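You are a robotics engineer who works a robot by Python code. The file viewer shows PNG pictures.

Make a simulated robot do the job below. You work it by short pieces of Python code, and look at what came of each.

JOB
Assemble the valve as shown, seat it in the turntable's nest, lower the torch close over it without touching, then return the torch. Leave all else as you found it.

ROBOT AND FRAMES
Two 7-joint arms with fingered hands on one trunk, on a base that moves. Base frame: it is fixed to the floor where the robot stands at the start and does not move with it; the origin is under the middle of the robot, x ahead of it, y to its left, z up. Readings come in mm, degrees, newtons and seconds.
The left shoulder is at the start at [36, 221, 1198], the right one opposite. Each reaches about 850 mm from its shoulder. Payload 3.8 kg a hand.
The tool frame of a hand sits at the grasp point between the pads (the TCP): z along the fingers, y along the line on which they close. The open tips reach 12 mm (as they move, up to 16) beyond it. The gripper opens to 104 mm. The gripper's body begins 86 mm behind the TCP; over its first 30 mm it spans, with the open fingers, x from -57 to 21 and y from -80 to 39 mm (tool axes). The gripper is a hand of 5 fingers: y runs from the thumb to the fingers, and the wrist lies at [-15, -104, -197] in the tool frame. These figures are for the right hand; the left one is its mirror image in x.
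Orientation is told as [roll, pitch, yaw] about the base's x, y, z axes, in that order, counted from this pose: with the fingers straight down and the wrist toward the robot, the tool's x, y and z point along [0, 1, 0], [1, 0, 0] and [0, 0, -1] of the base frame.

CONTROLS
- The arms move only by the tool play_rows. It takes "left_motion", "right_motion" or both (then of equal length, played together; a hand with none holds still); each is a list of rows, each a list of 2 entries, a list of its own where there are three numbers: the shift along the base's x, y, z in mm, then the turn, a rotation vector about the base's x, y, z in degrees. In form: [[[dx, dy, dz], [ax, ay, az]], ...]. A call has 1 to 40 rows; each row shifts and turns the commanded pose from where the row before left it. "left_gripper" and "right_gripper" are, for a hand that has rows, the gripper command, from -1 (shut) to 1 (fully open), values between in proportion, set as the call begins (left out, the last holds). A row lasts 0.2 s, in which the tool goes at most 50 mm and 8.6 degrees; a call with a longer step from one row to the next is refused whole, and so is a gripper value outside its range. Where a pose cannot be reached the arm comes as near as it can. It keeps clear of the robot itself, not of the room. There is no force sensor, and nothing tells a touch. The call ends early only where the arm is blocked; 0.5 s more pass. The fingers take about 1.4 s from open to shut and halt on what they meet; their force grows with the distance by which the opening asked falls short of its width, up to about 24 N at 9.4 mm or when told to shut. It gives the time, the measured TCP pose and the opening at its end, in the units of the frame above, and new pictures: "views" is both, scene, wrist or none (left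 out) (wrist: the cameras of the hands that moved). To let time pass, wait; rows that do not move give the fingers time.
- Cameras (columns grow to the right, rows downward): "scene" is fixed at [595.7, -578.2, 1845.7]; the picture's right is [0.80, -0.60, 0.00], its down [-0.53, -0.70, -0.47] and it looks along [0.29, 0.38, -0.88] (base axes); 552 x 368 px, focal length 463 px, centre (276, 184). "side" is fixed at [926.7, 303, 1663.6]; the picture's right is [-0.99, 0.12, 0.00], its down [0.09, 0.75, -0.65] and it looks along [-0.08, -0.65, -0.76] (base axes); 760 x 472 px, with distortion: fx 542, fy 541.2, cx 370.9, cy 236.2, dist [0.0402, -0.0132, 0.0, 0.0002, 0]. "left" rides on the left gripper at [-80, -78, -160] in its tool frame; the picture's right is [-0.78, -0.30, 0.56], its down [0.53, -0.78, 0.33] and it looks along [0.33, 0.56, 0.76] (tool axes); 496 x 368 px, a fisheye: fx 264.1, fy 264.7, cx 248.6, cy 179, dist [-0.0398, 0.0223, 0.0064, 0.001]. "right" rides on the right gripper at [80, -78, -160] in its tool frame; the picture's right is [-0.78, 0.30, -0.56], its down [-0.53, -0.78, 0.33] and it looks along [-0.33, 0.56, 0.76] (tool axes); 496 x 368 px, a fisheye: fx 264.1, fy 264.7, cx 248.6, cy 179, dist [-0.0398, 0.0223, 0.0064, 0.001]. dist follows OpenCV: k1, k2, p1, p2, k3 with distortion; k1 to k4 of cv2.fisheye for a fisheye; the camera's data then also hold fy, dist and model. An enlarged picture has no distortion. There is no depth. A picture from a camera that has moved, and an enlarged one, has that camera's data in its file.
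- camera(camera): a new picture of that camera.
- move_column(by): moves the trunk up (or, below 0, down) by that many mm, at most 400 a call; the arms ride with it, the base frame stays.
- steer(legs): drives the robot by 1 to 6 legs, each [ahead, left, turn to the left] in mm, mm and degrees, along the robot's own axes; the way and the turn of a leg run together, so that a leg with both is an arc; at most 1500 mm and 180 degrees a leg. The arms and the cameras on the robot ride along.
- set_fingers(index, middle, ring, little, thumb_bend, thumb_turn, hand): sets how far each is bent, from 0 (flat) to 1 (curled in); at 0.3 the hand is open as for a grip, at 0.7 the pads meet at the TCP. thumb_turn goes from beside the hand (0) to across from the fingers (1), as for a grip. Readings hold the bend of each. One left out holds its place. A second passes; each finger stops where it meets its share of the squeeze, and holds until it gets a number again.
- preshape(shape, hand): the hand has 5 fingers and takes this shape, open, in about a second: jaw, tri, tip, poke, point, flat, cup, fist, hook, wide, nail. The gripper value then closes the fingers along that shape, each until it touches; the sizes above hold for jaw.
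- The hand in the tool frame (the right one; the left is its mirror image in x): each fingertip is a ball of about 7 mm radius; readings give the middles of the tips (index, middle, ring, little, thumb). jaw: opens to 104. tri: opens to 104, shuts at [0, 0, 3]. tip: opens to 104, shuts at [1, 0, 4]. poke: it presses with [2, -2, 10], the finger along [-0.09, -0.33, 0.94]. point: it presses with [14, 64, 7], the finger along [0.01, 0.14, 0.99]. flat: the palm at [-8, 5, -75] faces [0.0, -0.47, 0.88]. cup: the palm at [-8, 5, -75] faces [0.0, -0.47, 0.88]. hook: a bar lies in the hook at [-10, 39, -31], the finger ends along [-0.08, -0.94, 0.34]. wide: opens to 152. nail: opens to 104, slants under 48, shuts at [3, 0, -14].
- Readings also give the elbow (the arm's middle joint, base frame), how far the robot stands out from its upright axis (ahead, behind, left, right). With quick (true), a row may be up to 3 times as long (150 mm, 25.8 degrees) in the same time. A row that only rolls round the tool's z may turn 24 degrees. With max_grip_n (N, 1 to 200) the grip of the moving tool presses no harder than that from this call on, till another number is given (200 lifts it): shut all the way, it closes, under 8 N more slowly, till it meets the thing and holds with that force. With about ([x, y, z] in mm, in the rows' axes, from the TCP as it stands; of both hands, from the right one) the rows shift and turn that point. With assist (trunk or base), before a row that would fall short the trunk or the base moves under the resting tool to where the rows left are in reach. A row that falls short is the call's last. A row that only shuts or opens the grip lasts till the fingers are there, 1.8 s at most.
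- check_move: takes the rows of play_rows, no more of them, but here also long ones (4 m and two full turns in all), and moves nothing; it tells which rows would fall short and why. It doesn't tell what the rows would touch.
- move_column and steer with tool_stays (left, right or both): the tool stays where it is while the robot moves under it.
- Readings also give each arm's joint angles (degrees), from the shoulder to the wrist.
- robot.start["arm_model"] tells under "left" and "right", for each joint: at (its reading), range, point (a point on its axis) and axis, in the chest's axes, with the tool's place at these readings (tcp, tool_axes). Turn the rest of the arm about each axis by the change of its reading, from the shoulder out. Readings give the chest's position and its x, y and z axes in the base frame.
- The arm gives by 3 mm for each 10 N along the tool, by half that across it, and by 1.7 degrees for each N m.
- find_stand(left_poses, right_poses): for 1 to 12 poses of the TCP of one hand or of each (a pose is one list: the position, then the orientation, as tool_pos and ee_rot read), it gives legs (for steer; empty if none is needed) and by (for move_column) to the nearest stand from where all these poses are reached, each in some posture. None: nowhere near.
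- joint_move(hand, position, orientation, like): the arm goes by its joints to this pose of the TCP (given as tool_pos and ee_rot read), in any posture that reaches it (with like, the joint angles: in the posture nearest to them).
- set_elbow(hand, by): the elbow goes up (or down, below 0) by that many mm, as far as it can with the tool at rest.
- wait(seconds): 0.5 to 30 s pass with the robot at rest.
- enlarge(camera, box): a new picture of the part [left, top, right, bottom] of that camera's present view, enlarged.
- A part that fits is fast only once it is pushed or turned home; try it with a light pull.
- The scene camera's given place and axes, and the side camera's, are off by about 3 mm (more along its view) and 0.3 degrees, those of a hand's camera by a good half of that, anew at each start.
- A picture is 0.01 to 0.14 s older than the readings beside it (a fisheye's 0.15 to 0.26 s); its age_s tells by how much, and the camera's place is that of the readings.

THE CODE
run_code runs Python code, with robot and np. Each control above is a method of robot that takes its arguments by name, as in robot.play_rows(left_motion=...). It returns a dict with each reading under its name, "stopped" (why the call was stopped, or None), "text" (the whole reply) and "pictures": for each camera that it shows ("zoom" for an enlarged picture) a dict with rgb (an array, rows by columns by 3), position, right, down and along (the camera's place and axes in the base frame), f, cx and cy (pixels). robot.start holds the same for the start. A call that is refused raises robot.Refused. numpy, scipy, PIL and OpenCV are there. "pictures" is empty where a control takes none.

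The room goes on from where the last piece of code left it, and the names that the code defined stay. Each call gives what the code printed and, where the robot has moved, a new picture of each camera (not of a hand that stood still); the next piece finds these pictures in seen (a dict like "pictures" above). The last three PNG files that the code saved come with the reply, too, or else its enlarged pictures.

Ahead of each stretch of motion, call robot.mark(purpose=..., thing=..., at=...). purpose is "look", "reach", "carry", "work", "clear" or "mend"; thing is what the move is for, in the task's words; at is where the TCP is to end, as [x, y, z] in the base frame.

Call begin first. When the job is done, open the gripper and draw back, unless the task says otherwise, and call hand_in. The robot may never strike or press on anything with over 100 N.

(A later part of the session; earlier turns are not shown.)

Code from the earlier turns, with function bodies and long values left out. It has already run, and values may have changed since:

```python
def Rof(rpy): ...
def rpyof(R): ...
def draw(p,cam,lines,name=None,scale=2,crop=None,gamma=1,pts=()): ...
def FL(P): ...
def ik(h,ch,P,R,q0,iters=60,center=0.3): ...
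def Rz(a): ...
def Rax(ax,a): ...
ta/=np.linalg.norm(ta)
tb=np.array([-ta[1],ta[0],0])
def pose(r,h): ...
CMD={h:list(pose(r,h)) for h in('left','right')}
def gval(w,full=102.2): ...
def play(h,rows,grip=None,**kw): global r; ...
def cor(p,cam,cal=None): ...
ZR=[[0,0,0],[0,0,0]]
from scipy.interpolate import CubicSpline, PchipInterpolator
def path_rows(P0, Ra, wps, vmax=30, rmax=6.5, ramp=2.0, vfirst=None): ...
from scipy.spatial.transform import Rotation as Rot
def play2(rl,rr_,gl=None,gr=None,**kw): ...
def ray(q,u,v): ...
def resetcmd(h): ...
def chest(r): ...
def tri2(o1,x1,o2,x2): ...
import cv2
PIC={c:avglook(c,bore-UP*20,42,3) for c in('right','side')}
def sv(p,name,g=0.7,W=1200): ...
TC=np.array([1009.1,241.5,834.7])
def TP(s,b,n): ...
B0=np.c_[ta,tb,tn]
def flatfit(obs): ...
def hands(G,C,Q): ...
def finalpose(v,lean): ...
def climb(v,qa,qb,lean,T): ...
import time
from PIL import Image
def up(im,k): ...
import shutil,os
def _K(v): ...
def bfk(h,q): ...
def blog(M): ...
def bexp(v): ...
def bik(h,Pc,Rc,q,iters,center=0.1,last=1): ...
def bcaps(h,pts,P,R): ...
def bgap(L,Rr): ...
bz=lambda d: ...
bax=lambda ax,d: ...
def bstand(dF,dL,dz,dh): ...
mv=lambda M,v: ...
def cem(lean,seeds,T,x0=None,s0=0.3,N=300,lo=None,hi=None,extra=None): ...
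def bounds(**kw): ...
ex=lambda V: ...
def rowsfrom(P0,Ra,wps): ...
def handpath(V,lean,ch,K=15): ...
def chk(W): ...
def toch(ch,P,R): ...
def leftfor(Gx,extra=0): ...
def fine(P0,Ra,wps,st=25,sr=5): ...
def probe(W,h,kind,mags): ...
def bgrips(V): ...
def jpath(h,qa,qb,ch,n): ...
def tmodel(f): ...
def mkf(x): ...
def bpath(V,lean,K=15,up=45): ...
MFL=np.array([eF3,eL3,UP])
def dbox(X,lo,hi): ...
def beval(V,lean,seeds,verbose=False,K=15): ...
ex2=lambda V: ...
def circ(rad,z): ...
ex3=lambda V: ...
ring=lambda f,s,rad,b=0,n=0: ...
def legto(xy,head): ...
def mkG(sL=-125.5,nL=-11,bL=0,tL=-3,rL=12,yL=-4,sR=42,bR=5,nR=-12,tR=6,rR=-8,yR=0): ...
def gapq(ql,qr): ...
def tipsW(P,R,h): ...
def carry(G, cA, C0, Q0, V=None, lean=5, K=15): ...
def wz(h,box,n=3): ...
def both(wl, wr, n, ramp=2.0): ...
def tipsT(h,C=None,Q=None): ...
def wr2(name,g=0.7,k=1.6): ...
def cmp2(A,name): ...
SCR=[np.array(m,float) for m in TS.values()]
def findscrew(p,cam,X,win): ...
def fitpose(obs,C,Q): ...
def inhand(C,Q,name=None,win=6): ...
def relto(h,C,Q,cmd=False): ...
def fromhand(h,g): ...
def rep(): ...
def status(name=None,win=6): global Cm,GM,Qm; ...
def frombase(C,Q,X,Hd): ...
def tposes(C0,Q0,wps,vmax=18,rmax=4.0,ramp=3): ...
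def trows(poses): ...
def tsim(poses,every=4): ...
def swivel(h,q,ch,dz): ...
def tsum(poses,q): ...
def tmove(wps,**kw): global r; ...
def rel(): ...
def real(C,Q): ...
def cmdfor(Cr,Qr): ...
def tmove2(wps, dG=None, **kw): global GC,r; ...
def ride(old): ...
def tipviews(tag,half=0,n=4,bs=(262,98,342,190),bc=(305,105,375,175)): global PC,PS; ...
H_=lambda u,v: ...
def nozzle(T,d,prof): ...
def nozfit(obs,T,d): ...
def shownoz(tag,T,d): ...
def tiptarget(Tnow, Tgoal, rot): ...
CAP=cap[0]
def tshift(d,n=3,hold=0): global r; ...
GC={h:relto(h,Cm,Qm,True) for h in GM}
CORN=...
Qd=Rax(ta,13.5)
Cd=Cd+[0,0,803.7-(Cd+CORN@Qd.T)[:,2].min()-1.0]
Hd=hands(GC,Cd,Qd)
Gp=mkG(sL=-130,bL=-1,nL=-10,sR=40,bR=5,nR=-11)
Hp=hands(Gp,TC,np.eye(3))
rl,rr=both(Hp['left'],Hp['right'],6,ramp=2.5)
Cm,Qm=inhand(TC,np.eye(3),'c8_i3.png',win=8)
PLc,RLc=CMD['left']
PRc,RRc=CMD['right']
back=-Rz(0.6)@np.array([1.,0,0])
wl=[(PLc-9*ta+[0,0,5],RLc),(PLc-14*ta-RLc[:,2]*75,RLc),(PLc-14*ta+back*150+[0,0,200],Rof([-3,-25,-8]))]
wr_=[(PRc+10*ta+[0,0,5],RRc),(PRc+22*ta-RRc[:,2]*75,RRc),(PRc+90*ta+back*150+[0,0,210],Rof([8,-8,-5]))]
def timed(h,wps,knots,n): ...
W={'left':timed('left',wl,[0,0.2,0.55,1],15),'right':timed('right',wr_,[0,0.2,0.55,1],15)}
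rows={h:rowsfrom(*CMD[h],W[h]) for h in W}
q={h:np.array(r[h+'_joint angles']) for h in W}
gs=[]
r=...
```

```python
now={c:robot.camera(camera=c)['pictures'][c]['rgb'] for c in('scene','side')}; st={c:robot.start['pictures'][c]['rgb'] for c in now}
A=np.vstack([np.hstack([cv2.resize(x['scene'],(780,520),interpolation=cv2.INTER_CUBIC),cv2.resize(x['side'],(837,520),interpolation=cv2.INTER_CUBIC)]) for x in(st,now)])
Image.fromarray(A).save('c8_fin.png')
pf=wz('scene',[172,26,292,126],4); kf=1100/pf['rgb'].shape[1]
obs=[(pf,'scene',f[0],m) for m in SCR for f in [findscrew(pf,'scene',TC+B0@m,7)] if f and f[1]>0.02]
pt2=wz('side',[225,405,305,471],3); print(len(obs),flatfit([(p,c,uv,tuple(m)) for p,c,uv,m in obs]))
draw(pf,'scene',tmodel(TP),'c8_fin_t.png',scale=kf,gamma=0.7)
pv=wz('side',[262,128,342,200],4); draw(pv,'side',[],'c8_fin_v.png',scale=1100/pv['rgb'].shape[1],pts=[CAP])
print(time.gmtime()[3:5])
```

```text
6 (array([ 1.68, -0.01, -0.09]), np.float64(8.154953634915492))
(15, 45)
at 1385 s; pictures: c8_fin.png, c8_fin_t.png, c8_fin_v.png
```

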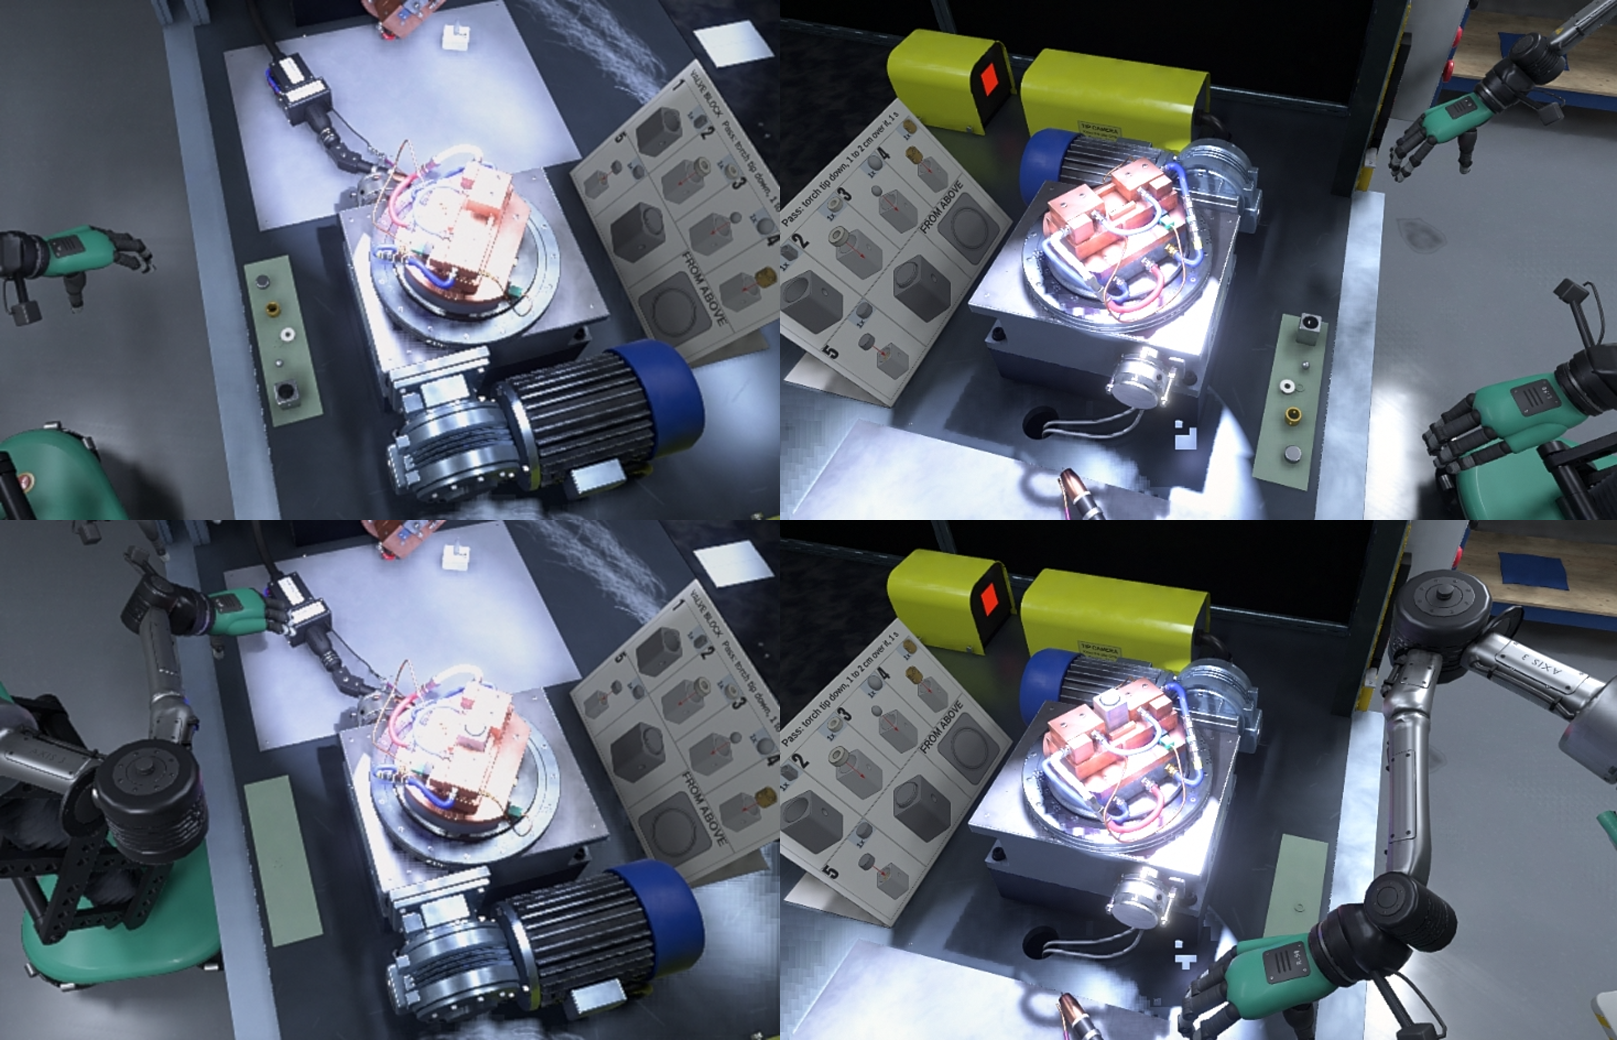

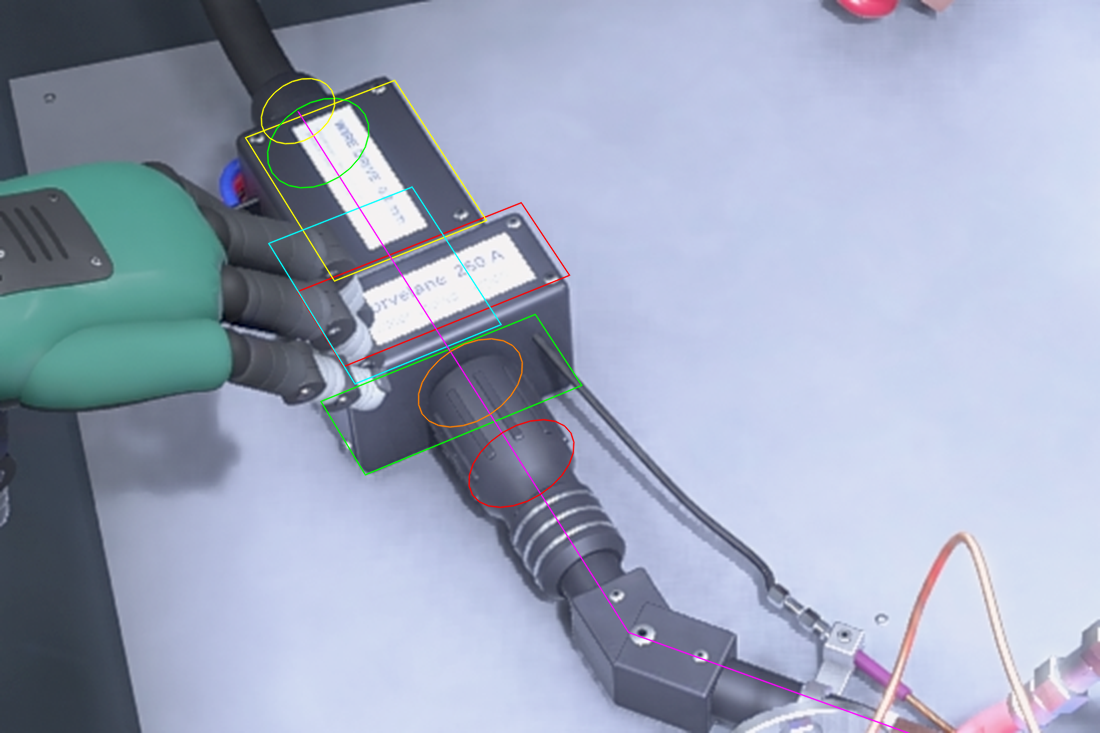

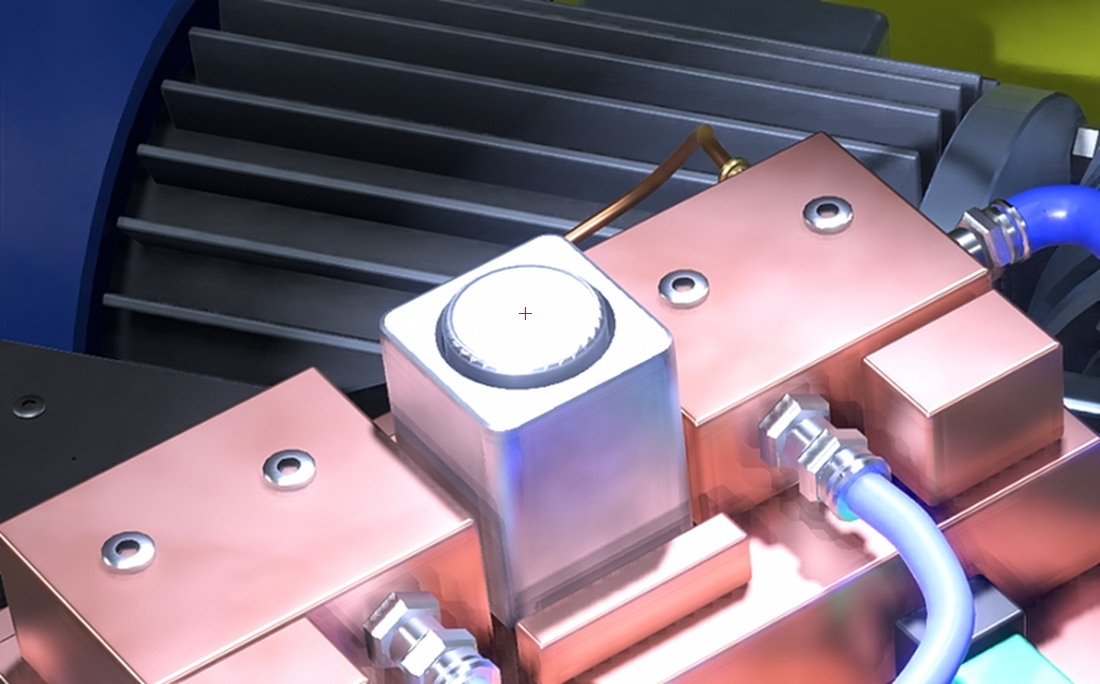

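```python
pr=wz('right',[50,70,290,250],3); pl=wz('left',[290,80,490,260],3)
obs=[]
for c,p in(('right',pr),('left',pl),('scene',pf)):
    for m in SCR:
        f=findscrew(p,c,TC+2*ta+B0@m,5)
        if f and f[1]>0.03: obs.append((p,c,f[0],m))
C_,Q_,e=fitpose(obs,TC+2*ta,np.eye(3)); print(len(obs),np.round(e,1),np.round(B0.T@(C_-TC),1),np.round(B0.T@Rot.from_matrix(Q_).as_rotvec(degrees=True),1))
draw(pr,'right',tmodel(TP),'c8_fr.png',scale=2.2,gamma=0.6)
p1=wz('left',[0,120,250,330],3); sv(p1,'c8_fc1.png',0.45,900)
p2=wz('right',[0,0,150,150],3); sv(p2,'c8_fc2.png',0.45,800)
```

```text
17 [0.4 0.1 0.5 0.  0.8 3.7 8.1 1.3 1.1 1.7 0.7 0.3 1.2 0.6 0.4 1.5 0.8] [ 1.8 -0.5 -1.5] [1.6 4.5 1.3]
at 1392 s; pictures: c8_fr.png, c8_fc1.png, c8_fc2.png
```

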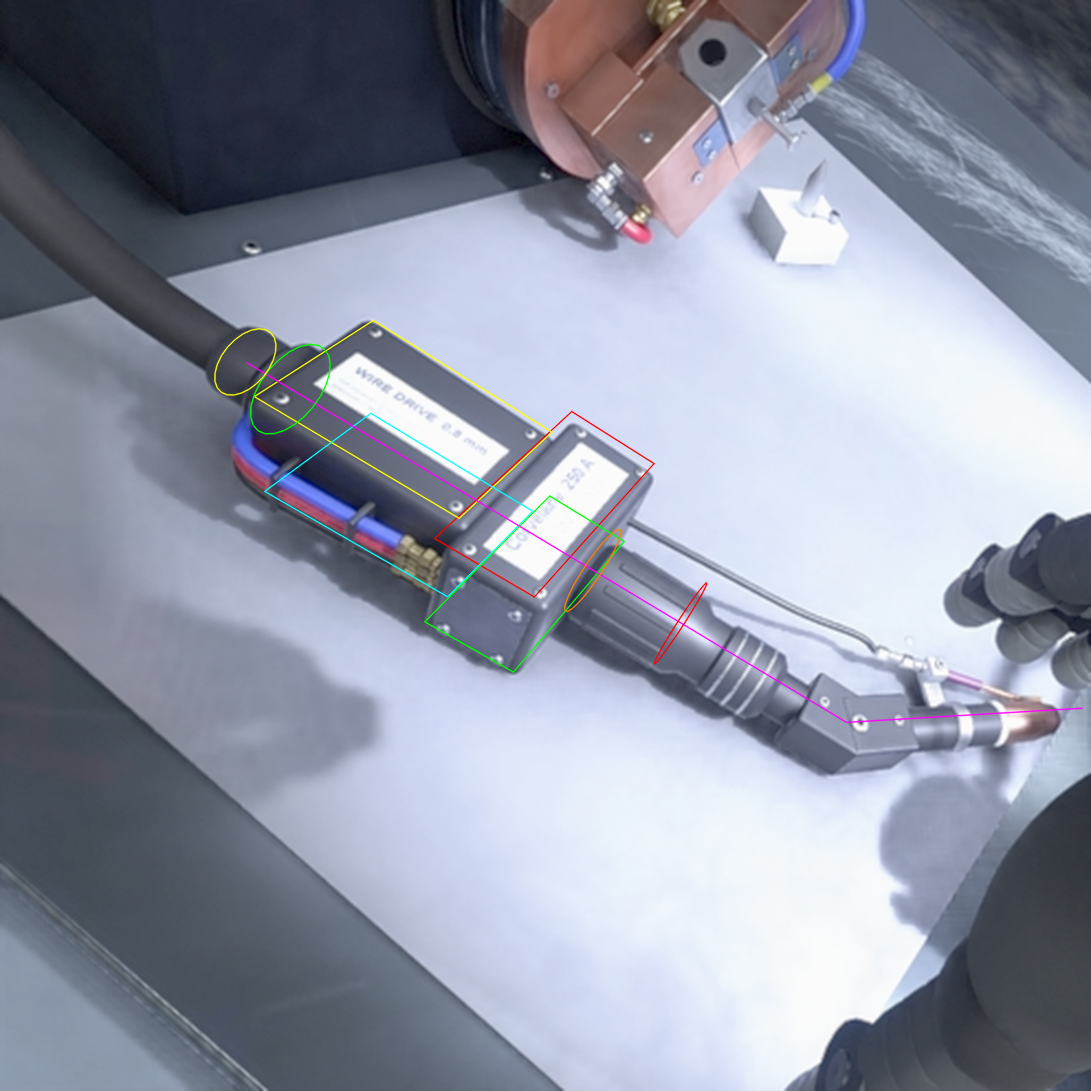

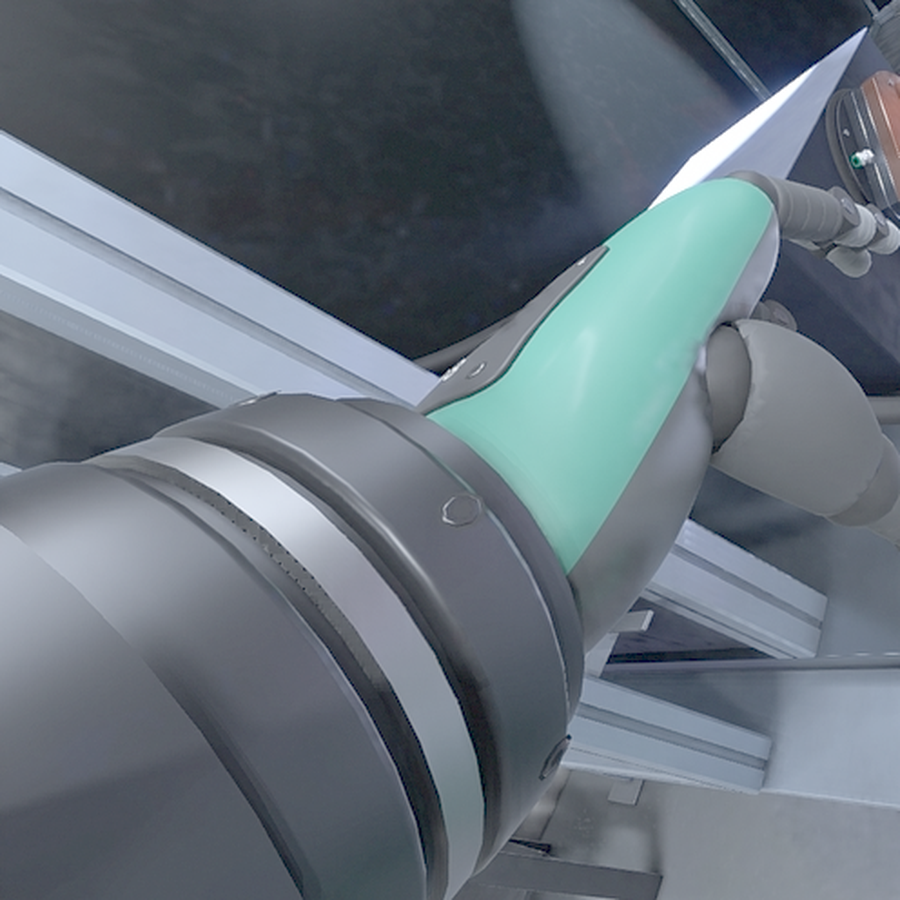

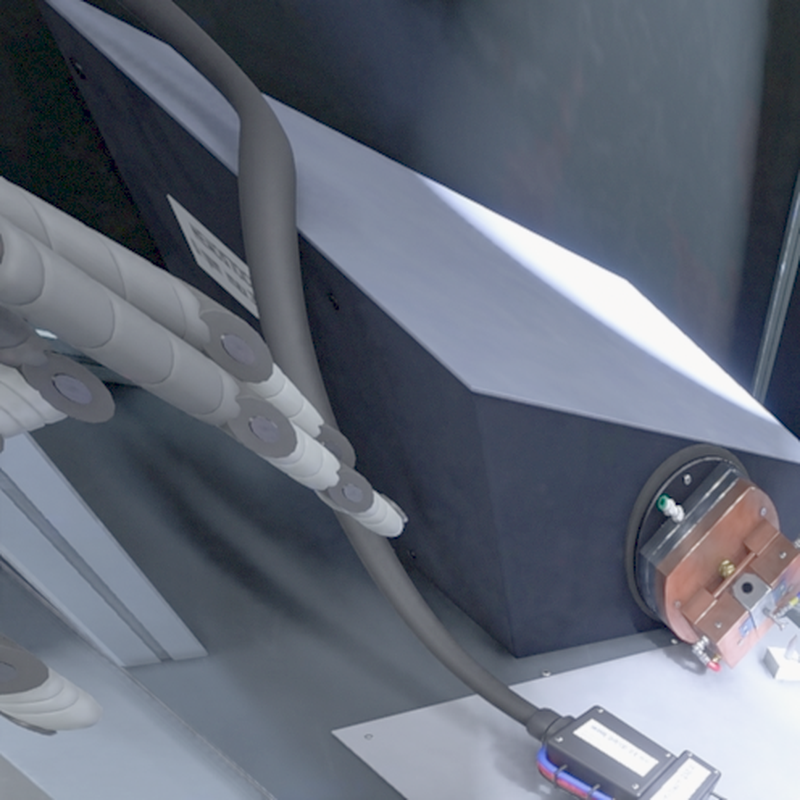

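```python
q=cor(p2,'right'); k=800/p2['rgb'].shape[1]
for a1,a2 in(((527,733),(541,709)),((412,632),(437,612)),((335,510),(366,497)),((265,335),(306,328)),((243,225),(299,222)),((240,140),(290,140)),((215,88),(236,62)),((135,12),(165,-2))):
    o,d1=ray(q,a1[0]/k,a1[1]/k); _,d2=ray(q,a2[0]/k,a2[1]/k); d1/=np.linalg.norm(d1); d2/=np.linalg.norm(d2); ang=np.arccos(d1@d2); d=(d1+d2)/np.linalg.norm(d1+d2)
    print(a1,'range',round(22/ang),'FL',np.round(FL(o+d*22/ang)),'at L=950',np.round(FL(o+d*(950-FL(o)[1])/FL(d)[1])))
o,d=ray(q,472/k,390/k); t=(852-FL(o)[1])/FL(d)[1]; print('box top corner',np.round(FL(o+d*t)))
A=robot.camera(camera='right')['pictures']['right']; time.sleep(0.6); B_=robot.camera(camera='right')['pictures']['right']
pa=robot.enlarge(camera='right',box=[0,0,110,110])['pictures']['zoom']; time.sleep(0.5); pb=robot.enlarge(camera='right',box=[0,0,110,110])['pictures']['zoom']
g=lambda x:(255*(cv2.resize(x['rgb'],None,fx=1.8,fy=1.8).mean(2)/255.)**0.45).astype(np.uint8)
Image.fromarray(np.dstack([g(pa),g(pb),g(pb)])).save('c8_mv.png')
p4=wz('scene',[130,0,230,50],3); sv(p4,'c8_fc3.png',0.4,1100)
```

```text
(527, 733) range 412 FL [778. 691. 893.] at L=950 [939. 950. 580.]
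(412, 632) range 447 FL [766. 775. 919.] at L=950 [840. 950. 775.]
(335, 510) range 527 FL [789. 879. 933.] at L=950 [816. 950. 890.]
(265, 335) range 540 FL [ 806.  922. 1003.] at L=950 [817. 950. 992.]
(243, 225) range 449 FL [ 789.  849. 1070.] at L=950 [ 829.  950. 1040.]
(240, 140) range 539 FL [ 833.  933. 1076.] at L=950 [ 840.  950. 1072.]
(215, 88) range 715 FL [ 893. 1098. 1058.] at L=950 [ 832.  950. 1088.]
(135, 12) range 794 FL [ 899. 1181. 1055.] at L=950 [ 813.  950. 1097.]
box top corner [ 867.  852. 1023.]
at 1397 s; pictures: c8_mv.png, c8_fc3.png
```

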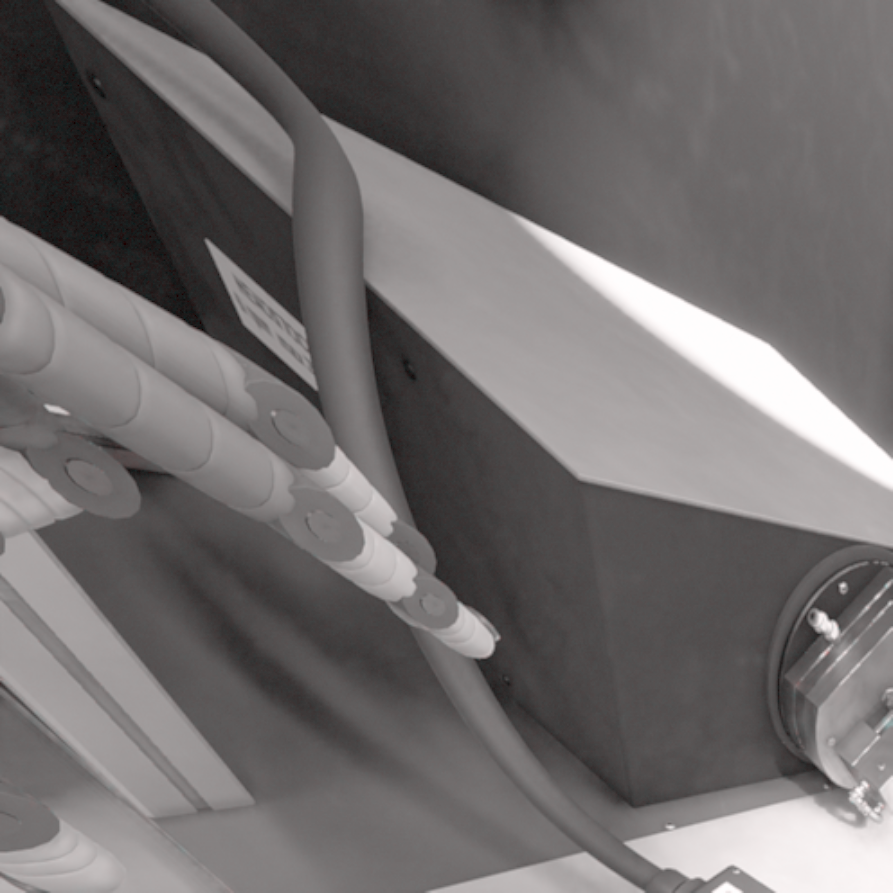

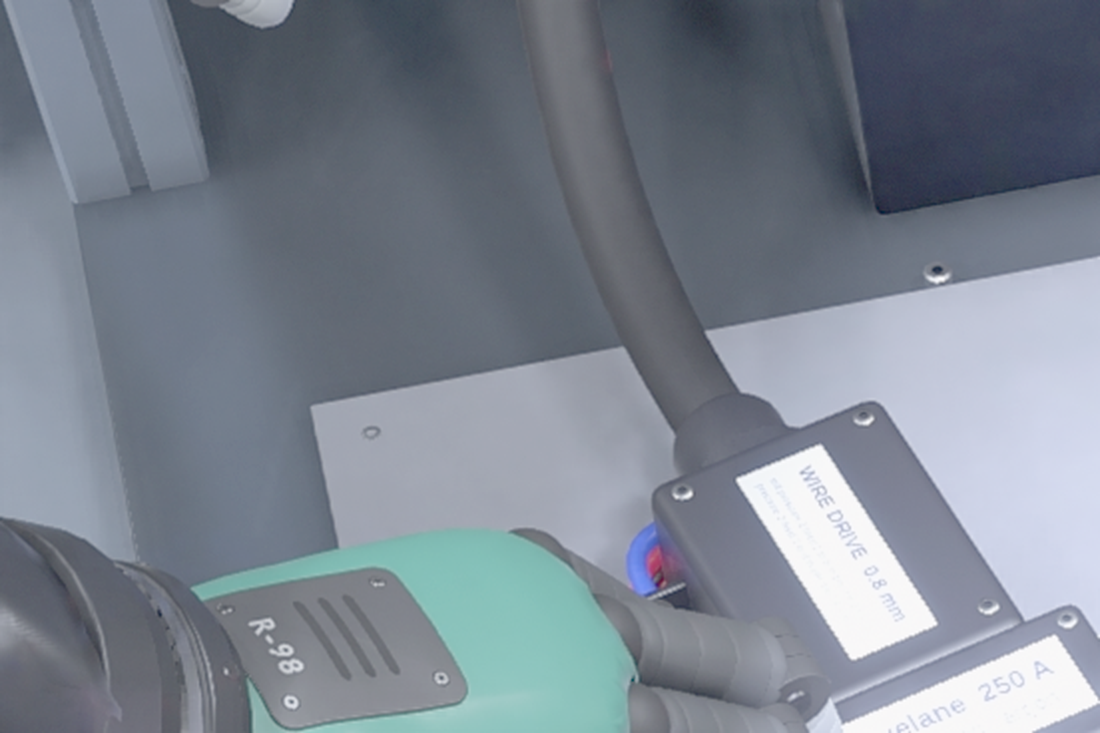

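```python
import glob,json
fs=sorted(glob.glob('pics/*_right.png'),key=lambda s:int(os.path.basename(s).split('_')[0]))[-40:]
for f in fs[-40:]:
    im=Image.open(f); d=im.info; print(os.path.basename(f),{k:str(v)[:60] for k,v in d.items()} if f==fs[0] else [str(v)[:50] for v in d.values()][:1])
```

```text
8163_right.png {}
8172_right.png []
8175_right.png []
8176_right.png []
8179_right.png []
8180_right.png []
8183_right.png []
8184_right.png []
8198_right.png []
8200_right.png []
8204_right.png []
8205_right.png []
8216_right.png []
8217_right.png []
8219_right.png []
8229_right.png []
8230_right.png []
8246_right.png []
8247_right.png []
8256_right.png []
8257_right.png []
8282_right.png []
8292_right.png []
8302_right.png []
8319_right.png []
8320_right.png []
8330_right.png []
8331_right.png []
8341_right.png []
8342_right.png []
8360_right.png []
8361_right.png []
8371_right.png []
8372_right.png []
8382_right.png []
8383_right.png []
8387_right.png []
8388_right.png []
8414_right.png []
8415_right.png []
at 1397 s; pictures: none, as the robot has not moved
```

```python
f1290=[f for f in sorted(glob.glob('pics/*_right.png'),key=lambda s:int(os.path.basename(s).split('_')[0])) if 8100<int(os.path.basename(f).split('_')[0])<8165]; print(f1290)
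r=robot.wait(seconds=15)
pb=robot.enlarge(camera='right',box=[0,0,110,110])['pictures']['zoom']
Image.fromarray(np.dstack([g(pa),g(pb),g(pb)])).save('c8_mv2.png')
p5=wz('right',[0,0,70,70],4); PIC['loop2']=p5; sv(p5,'c8_fc4.png',0.4,900)
p6=wz('left',[0,0,160,250],3); PIC['loop3']=p6; sv(p6,'c8_fc5.png',0.4,900)
```

```text
['pics/8114_right.png', 'pics/8145_right.png', 'pics/8148_right.png', 'pics/8158_right.png', 'pics/8161_right.png', 'pics/8163_right.png']
at 1418 s; pictures: scene, side, c8_mv2.png, c8_fc4.png, c8_fc5.png
```

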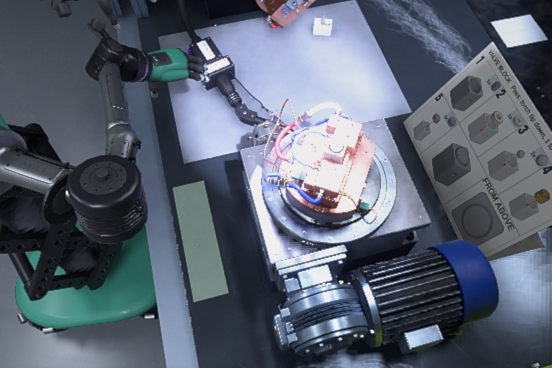

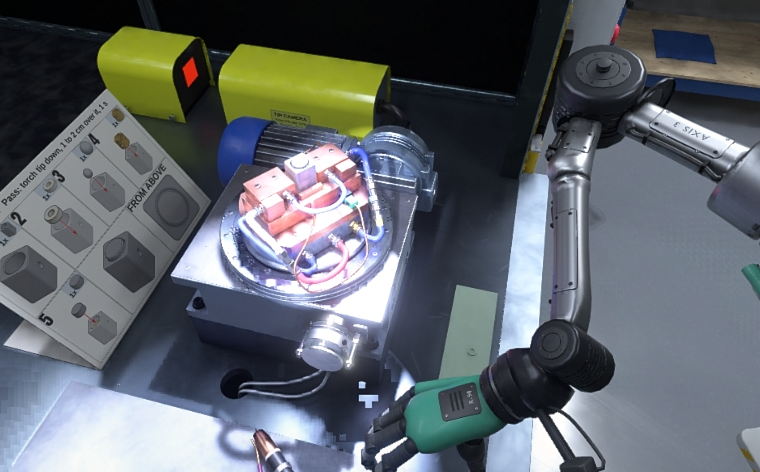

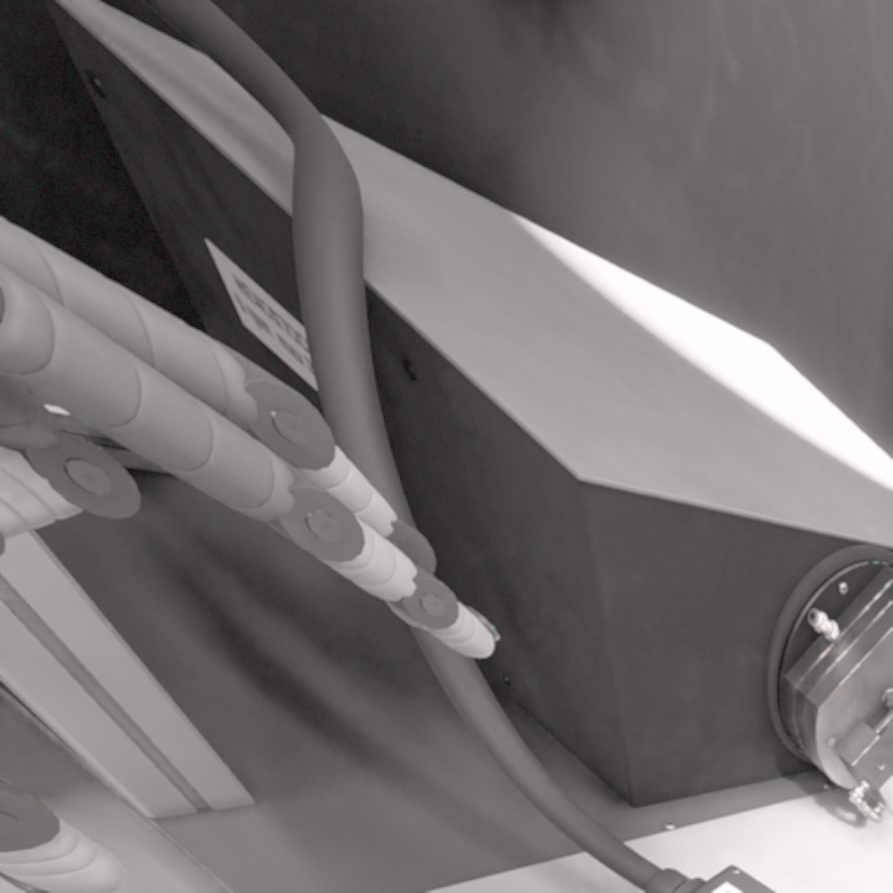

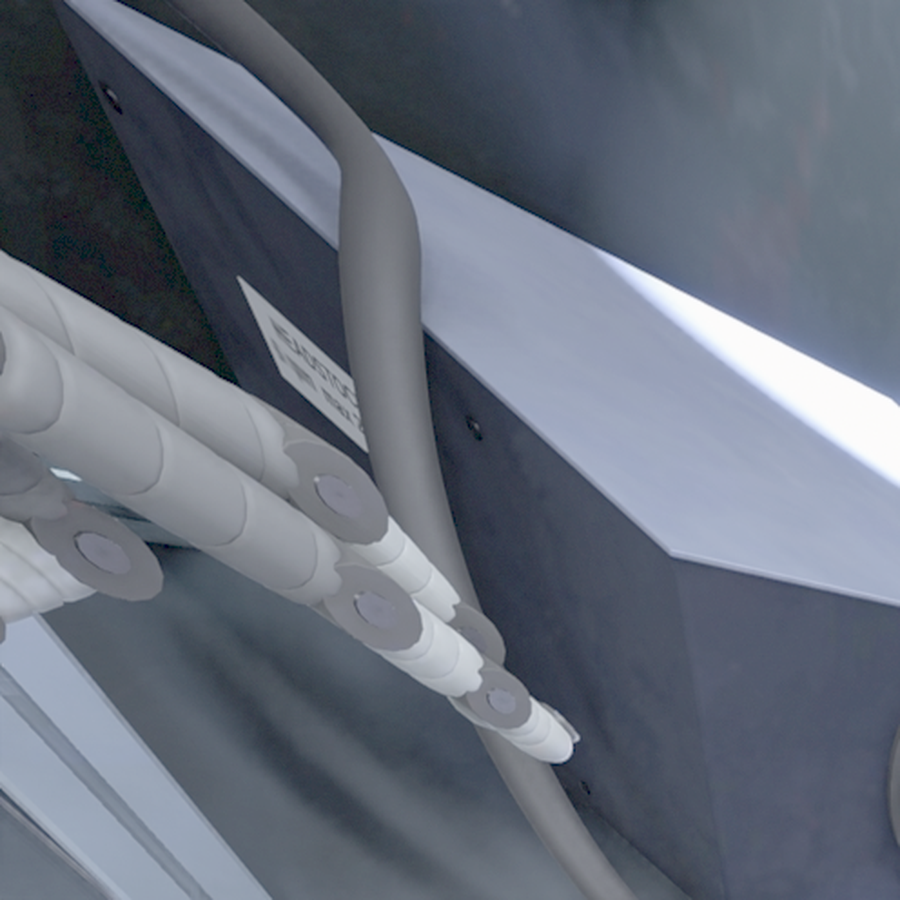

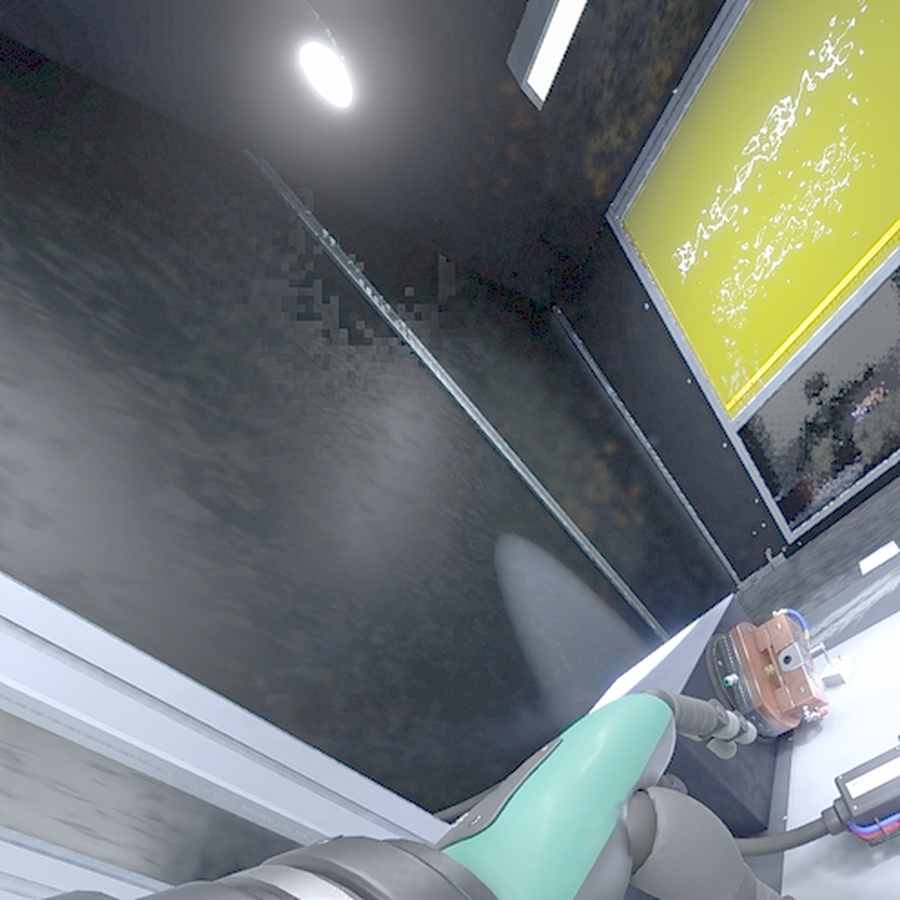

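```python
qr=cor(p2,'right'); kr=800/p2['rgb'].shape[1]; qs=cor(p4,'scene'); ks=1100/p4['rgb'].shape[1]
cr=np.array([(535,721),(480,688),(425,622),(385,565),(350,503),(315,420),(286,332),(272,260),(268,190),(262,130),(226,75),(150,5)],float)
cs=np.array([(712,420),(670,345),(625,260),(590,170),(570,80),(560,0)],float)
def dens(c,n=200):
    s=np.r_[0,np.cumsum(np.linalg.norm(np.diff(c,axis=0),axis=1))]; return PchipInterpolator(s,c)(np.linspace(0,s[-1],n))
RR_=[ray(qr,*(u/kr)) for u in dens(cr,400)]; CAB=[]
for u in cs:
    o,d=ray(qs,*(u/ks)); best=min(((tri2(o,o+d,o2,o2+d2),i) for i,(o2,d2) in enumerate(RR_)),key=lambda x:x[0][1]); CAB.append(best[0][0]); print(u,np.round(FL(best[0][0])),round(best[0][1],1),np.round(dens(cr,400)[best[1]]))
for u in cr[4:]:
    o,d=ray(qr,*(u/kr)); O,D=FL(o),FL(d); print(u,[np.round(O+D*(l-O[1])/D[1]).astype(int).tolist() for l in(900,950,1000,1050)])
o,d=ray(qr,45/kr,3/kr); O,D=FL(o),FL(d); print('box far corner',np.round(O+D*(868-O[0])/D[0]))
print(np.round(FL(pose(r,'left')[0])),r['left_joint angles'],np.round(FL(r['left_elbow'])),np.round(FL(r['chest position'])))
im=Image.open('pics/8145_right.png').crop((150,0,330,368)).resize((540,1104),Image.LANCZOS); Image.fromarray((255*(np.array(im)[...,:3]/255.)**0.45).astype(np.uint8)).save('c8_old.png')
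```

```text
[712. 420.] [808. 756. 829.] 0.4 [521. 715.]
[670. 345.] [802. 789. 826.] 0.5 [488. 695.]
[625. 260.] [795. 807. 842.] 0.4 [463. 671.]
[590. 170.] [791. 821. 861.] 0.3 [440. 642.]
[570.  80.] [791. 842. 874.] 0.3 [417. 611.]
[560.   0.] [794. 864. 882.] 0.5 [397. 584.]
[350. 503.] [[797, 900, 920], [816, 950, 891], [835, 1000, 861], [853, 1050, 831]]
[315. 420.] [[796, 900, 970], [814, 950, 946], [833, 1000, 921], [852, 1050, 897]]
[286. 332.] [[798, 900, 1012], [817, 950, 992], [836, 1000, 972], [855, 1050, 953]]
[272. 260.] [[804, 900, 1041], [823, 950, 1024], [843, 1000, 1008], [863, 1050, 992]]
[268. 190.] [[813, 900, 1067], [833, 950, 1053], [854, 1000, 1040], [874, 1050, 1026]]
[262. 130.] [[818, 900, 1086], [840, 950, 1075], [861, 1000, 1064], [882, 1050, 1052]]
[226.  75.] [[812, 900, 1098], [832, 950, 1088], [853, 1000, 1078], [873, 1050, 1068]]
[150.   5.] [[795, 900, 1106], [813, 950, 1097], [832, 1000, 1088], [851, 1050, 1079]]
box far corner [ 868. 1243. 1020.]
[ 669.  680. 1022.] [16.9, 47.9, -35.2, 133.0, 7.0, -61.4, 52.1] [ 211.  819. 1081.] [ 267.  382. 1275.]
at 1418 s; pictures: c8_old.png
```

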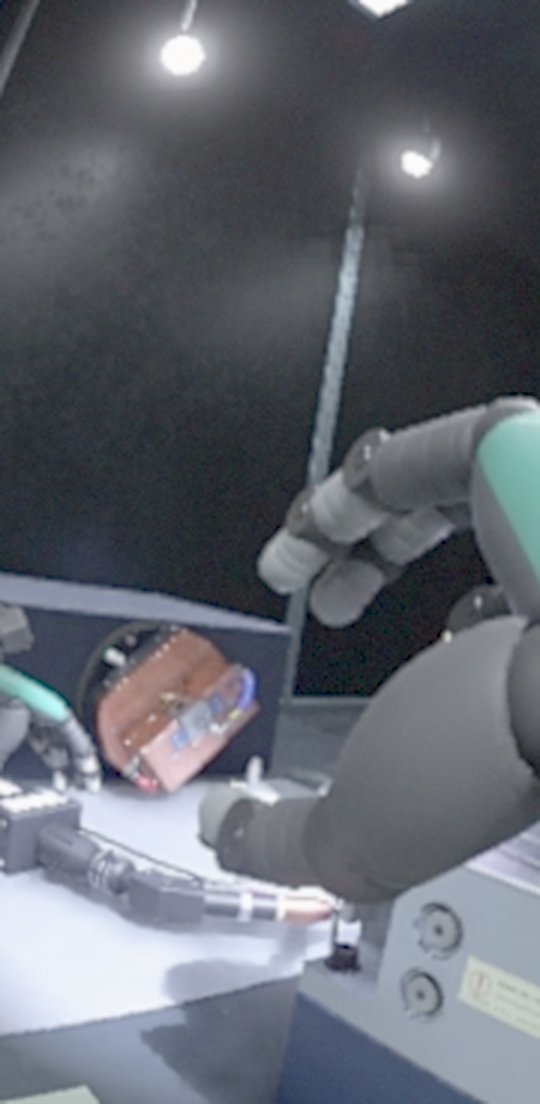

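```python
CABLE=np.array([[812,745,843],[797,805,852],[792,842,872],[794,864,886],[800,900,917],[814,945,950],[830,985,980],[850,1012,1018],[868,1035,1036]],float)
sC=np.r_[0,np.cumsum(np.linalg.norm(np.diff(CABLE,axis=0),axis=1))]; fC=PchipInterpolator(sC,CABLE); print(np.round(sC))
HS=np.array([(-8,35,4,7),(-10,44,-16,9),(-12,50,-42,10),(-14,32,-85,13),(8,35,4,7),(8,44,-16,9),(7,50,-42,10),(6,32,-85,13),(26,30,-85,13),(26,15,-48,11),(45,27,-90,13),(42,10,-56,11),(0,-35,4,7),(0,-45,-18,10),(0,-52,-55,14),(0,-40,-100,22),(15,0,-95,42),(15,-35,-125,45),(15,-71,-153,45),(15,-104,-197,50),(-80,-78,-160,25)],float)
OB={'box':([868,852,700],[1300,1243,1023]),'post':([643,900,700],[687,1500,2100]),'door':([568,885,700],[602,1500,2100]),'handle':([505,888,980],[570,925,1220]),'bench':([570,-300,500],[1400,1500,804]),'torch':([770,560,800],[890,742,876])}
chM=chest(r); qLm=np.array(r['left_joint angles']); qRm=np.array(r['right_joint angles'])
def clear(P,R,q0):
    N=len(P); q,err,mg,pts=bik('left',(P-chM[0])@chM[1],chM[1].T@R,np.tile(q0,(N,1)) if np.ndim(q0)==1 else q0,25,center=0.0)
    X=(P[:,None]+(R[:,None]@HS[None,:,:3,None])[...,0])@MFL.T; W_=(pts@chM[1].T+chM[0])@MFL.T; fore=np.stack([W_[:,3]+(W_[:,5]-W_[:,3])*u for u in(0,.25,.5,.75)],1)
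    X=np.concatenate([X,fore],1); rad=np.r_[HS[:,3],60,45,42,42]
    return {k:(dbox(X,*b)-rad).min(1) for k,b in OB.items()},q,err,mg.min(1)
g_=np.random.default_rng(2); N=6000
for s in(130,160,190,220):
    c=fC(s); d=fC(s,1); d/=np.linalg.norm(d); dW=MFL.T@d; P=np.tile(MFL.T@c,(N,1))
    R=bexp(g_.normal(size=(N,3))*0.5)@Rof([35,-10,-20]); ok=(R[:,:,0]@dW>np.cos(np.radians(25)))&(np.abs(R[:,:,1]@dW)<0.25); P,R=P[ok],R[ok]; P=P+R[:,:,2]*4
    cl,q,err,mg=clear(P,R,qLm); sc=np.minimum.reduce([cl['box']*2.2,cl['post'],cl['door'],cl['handle'],cl['bench'],cl['torch'],mg*2])-5*err; i=sc.argmax()
    print(s,np.round(c),np.round(rpyof(R[i])),{k:round(v[i]) for k,v in cl.items()},np.round(q[i]),round(err[i],1),gapq(q[i],qRm))
    globals()['GC%d'%s]=(P[i],R[i],q[i])
```

```text
[  0.  62. 105. 131. 179. 236. 289. 340. 374.]
130 [794. 863. 885.] [ 50. -13. -34.] {'box': 27, 'post': 61, 'door': 78, 'handle': 76, 'bench': 62, 'torch': 60} [ 37.  33. -54.  76. -20. -39.  26.] 0.0 (297, (2, 4))
160 [797. 886. 905.] [ 55. -13. -33.] {'box': 22, 'post': 50, 'door': 72, 'handle': 71, 'bench': 80, 'torch': 67} [ 39.  32. -54.  75. -26. -41.  28.] 0.0 (301, (2, 4))
190 [802. 909. 924.] [ 60.  -9. -38.] {'box': 19, 'post': 38, 'door': 49, 'handle': 52, 'bench': 92, 'torch': 80} [ 41.  35. -54.  75. -22. -36.  19.] 0.0 (317, (2, 4))
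220 [810. 932. 941.] [ 57.  -2. -37.] {'box': 9, 'post': 20, 'door': 32, 'handle': 34, 'bench': 120, 'torch': 95} [ 48.  35. -57.  71.  -5. -39.   4.] 0.0 (321, (1, 4))
at 1418 s; pictures: none, as the robot has not moved
```

```python
Pc_,Rc_,qc_=GC160; preC=Pc_-Rc_[:,2]*70; resetcmd('left')
rows=path_rows(*CMD['left'],[(preC,Rc_)],vmax=28,rmax=7.5)
P_,R_=CMD['left']; PP=[];RRs=[]
for dp,dr in rows: P_=P_+dp; R_=Rot.from_rotvec(np.radians(dr)).as_matrix()@R_; PP.append(P_); RRs.append(R_)
cl,q,err,mg=clear(np.array(PP),np.array(RRs),qLm); print(len(rows),{k:round(v.min()) for k,v in cl.items()},err.max(),mg.min(),min(gapq(x,qRm)[0] for x in q),np.round(FL(preC)))
robot.mark(purpose='mend',thing='torch cable',at=Pc_.tolist())
if min(v.min() for v in cl.values())>30:
    play('left',rows,grip=gval(60,104)); wr2('c8_w16.png',g=0.5)
```

```text
10 {'box': 51, 'post': 73, 'door': 112, 'handle': 96, 'bench': 119, 'torch': 90} 3.1426864843065156e-10 11.985241938410752 117 [778. 834. 941.]
t 1420.8 stop None | cmd [1033.77  482.74  941.23] [ 55.39 -13.17 -33.21] | read [1034.1  482.1  938.7] [55.6, -13.4, -33.3] gap 59.2
 tips [[-9.0, 36.8, 3.5], [9.6, 37.1, 4.2], [25.2, -6.5, -56.0], [35.2, -7.8, -62.5], [0.1, -38.6, 2.6]] q [36.5, 35.6, -55.4, 90.7, -23.1, -53.1, 24.0]
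at 1421 s; pictures: scene, left, side, c8_w16.png
```

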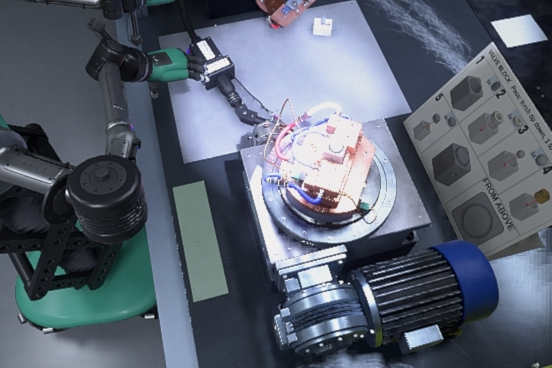

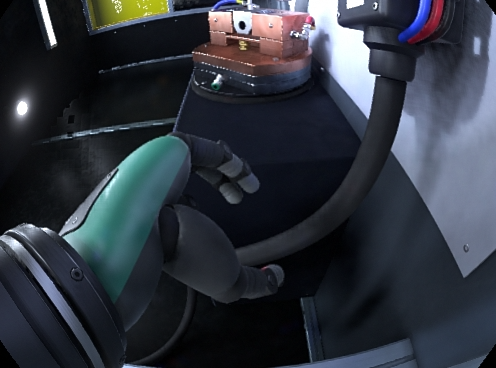

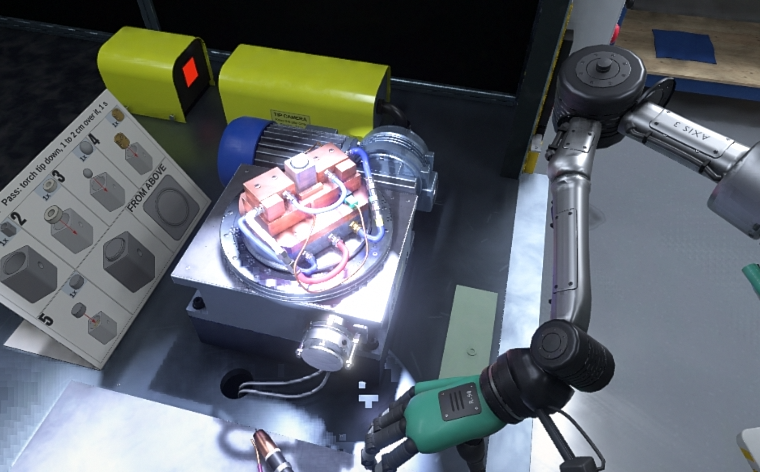

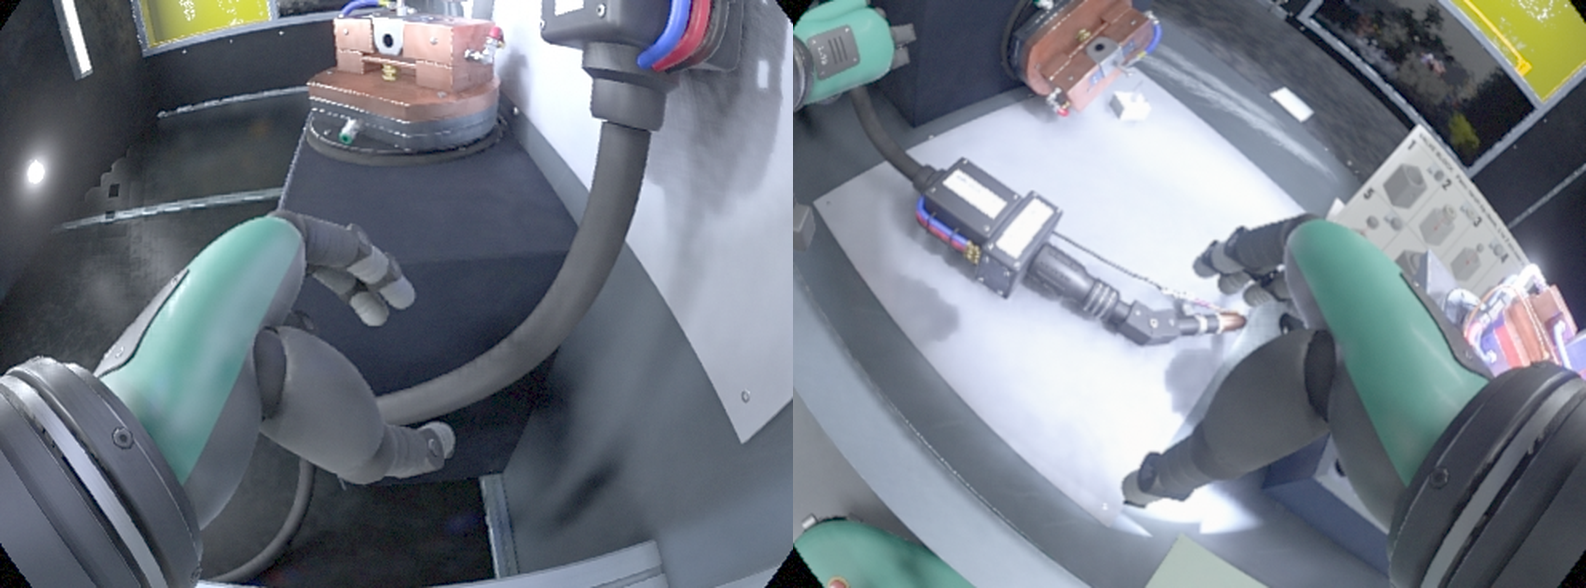

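```python
pl=wz('left',[110,70,430,368],3); kl=1100/pl['rgb'].shape[1]
draw(pl,'left',[(MFL.T@fC(np.linspace(0,374,40)).T).T],'c8_cl.png',scale=kl,gamma=0.45,pts=[Pc_]); print(pl['rgb'].shape)
```

```text
(496, 496, 3)
at 1424 s; pictures: c8_cl.png
```

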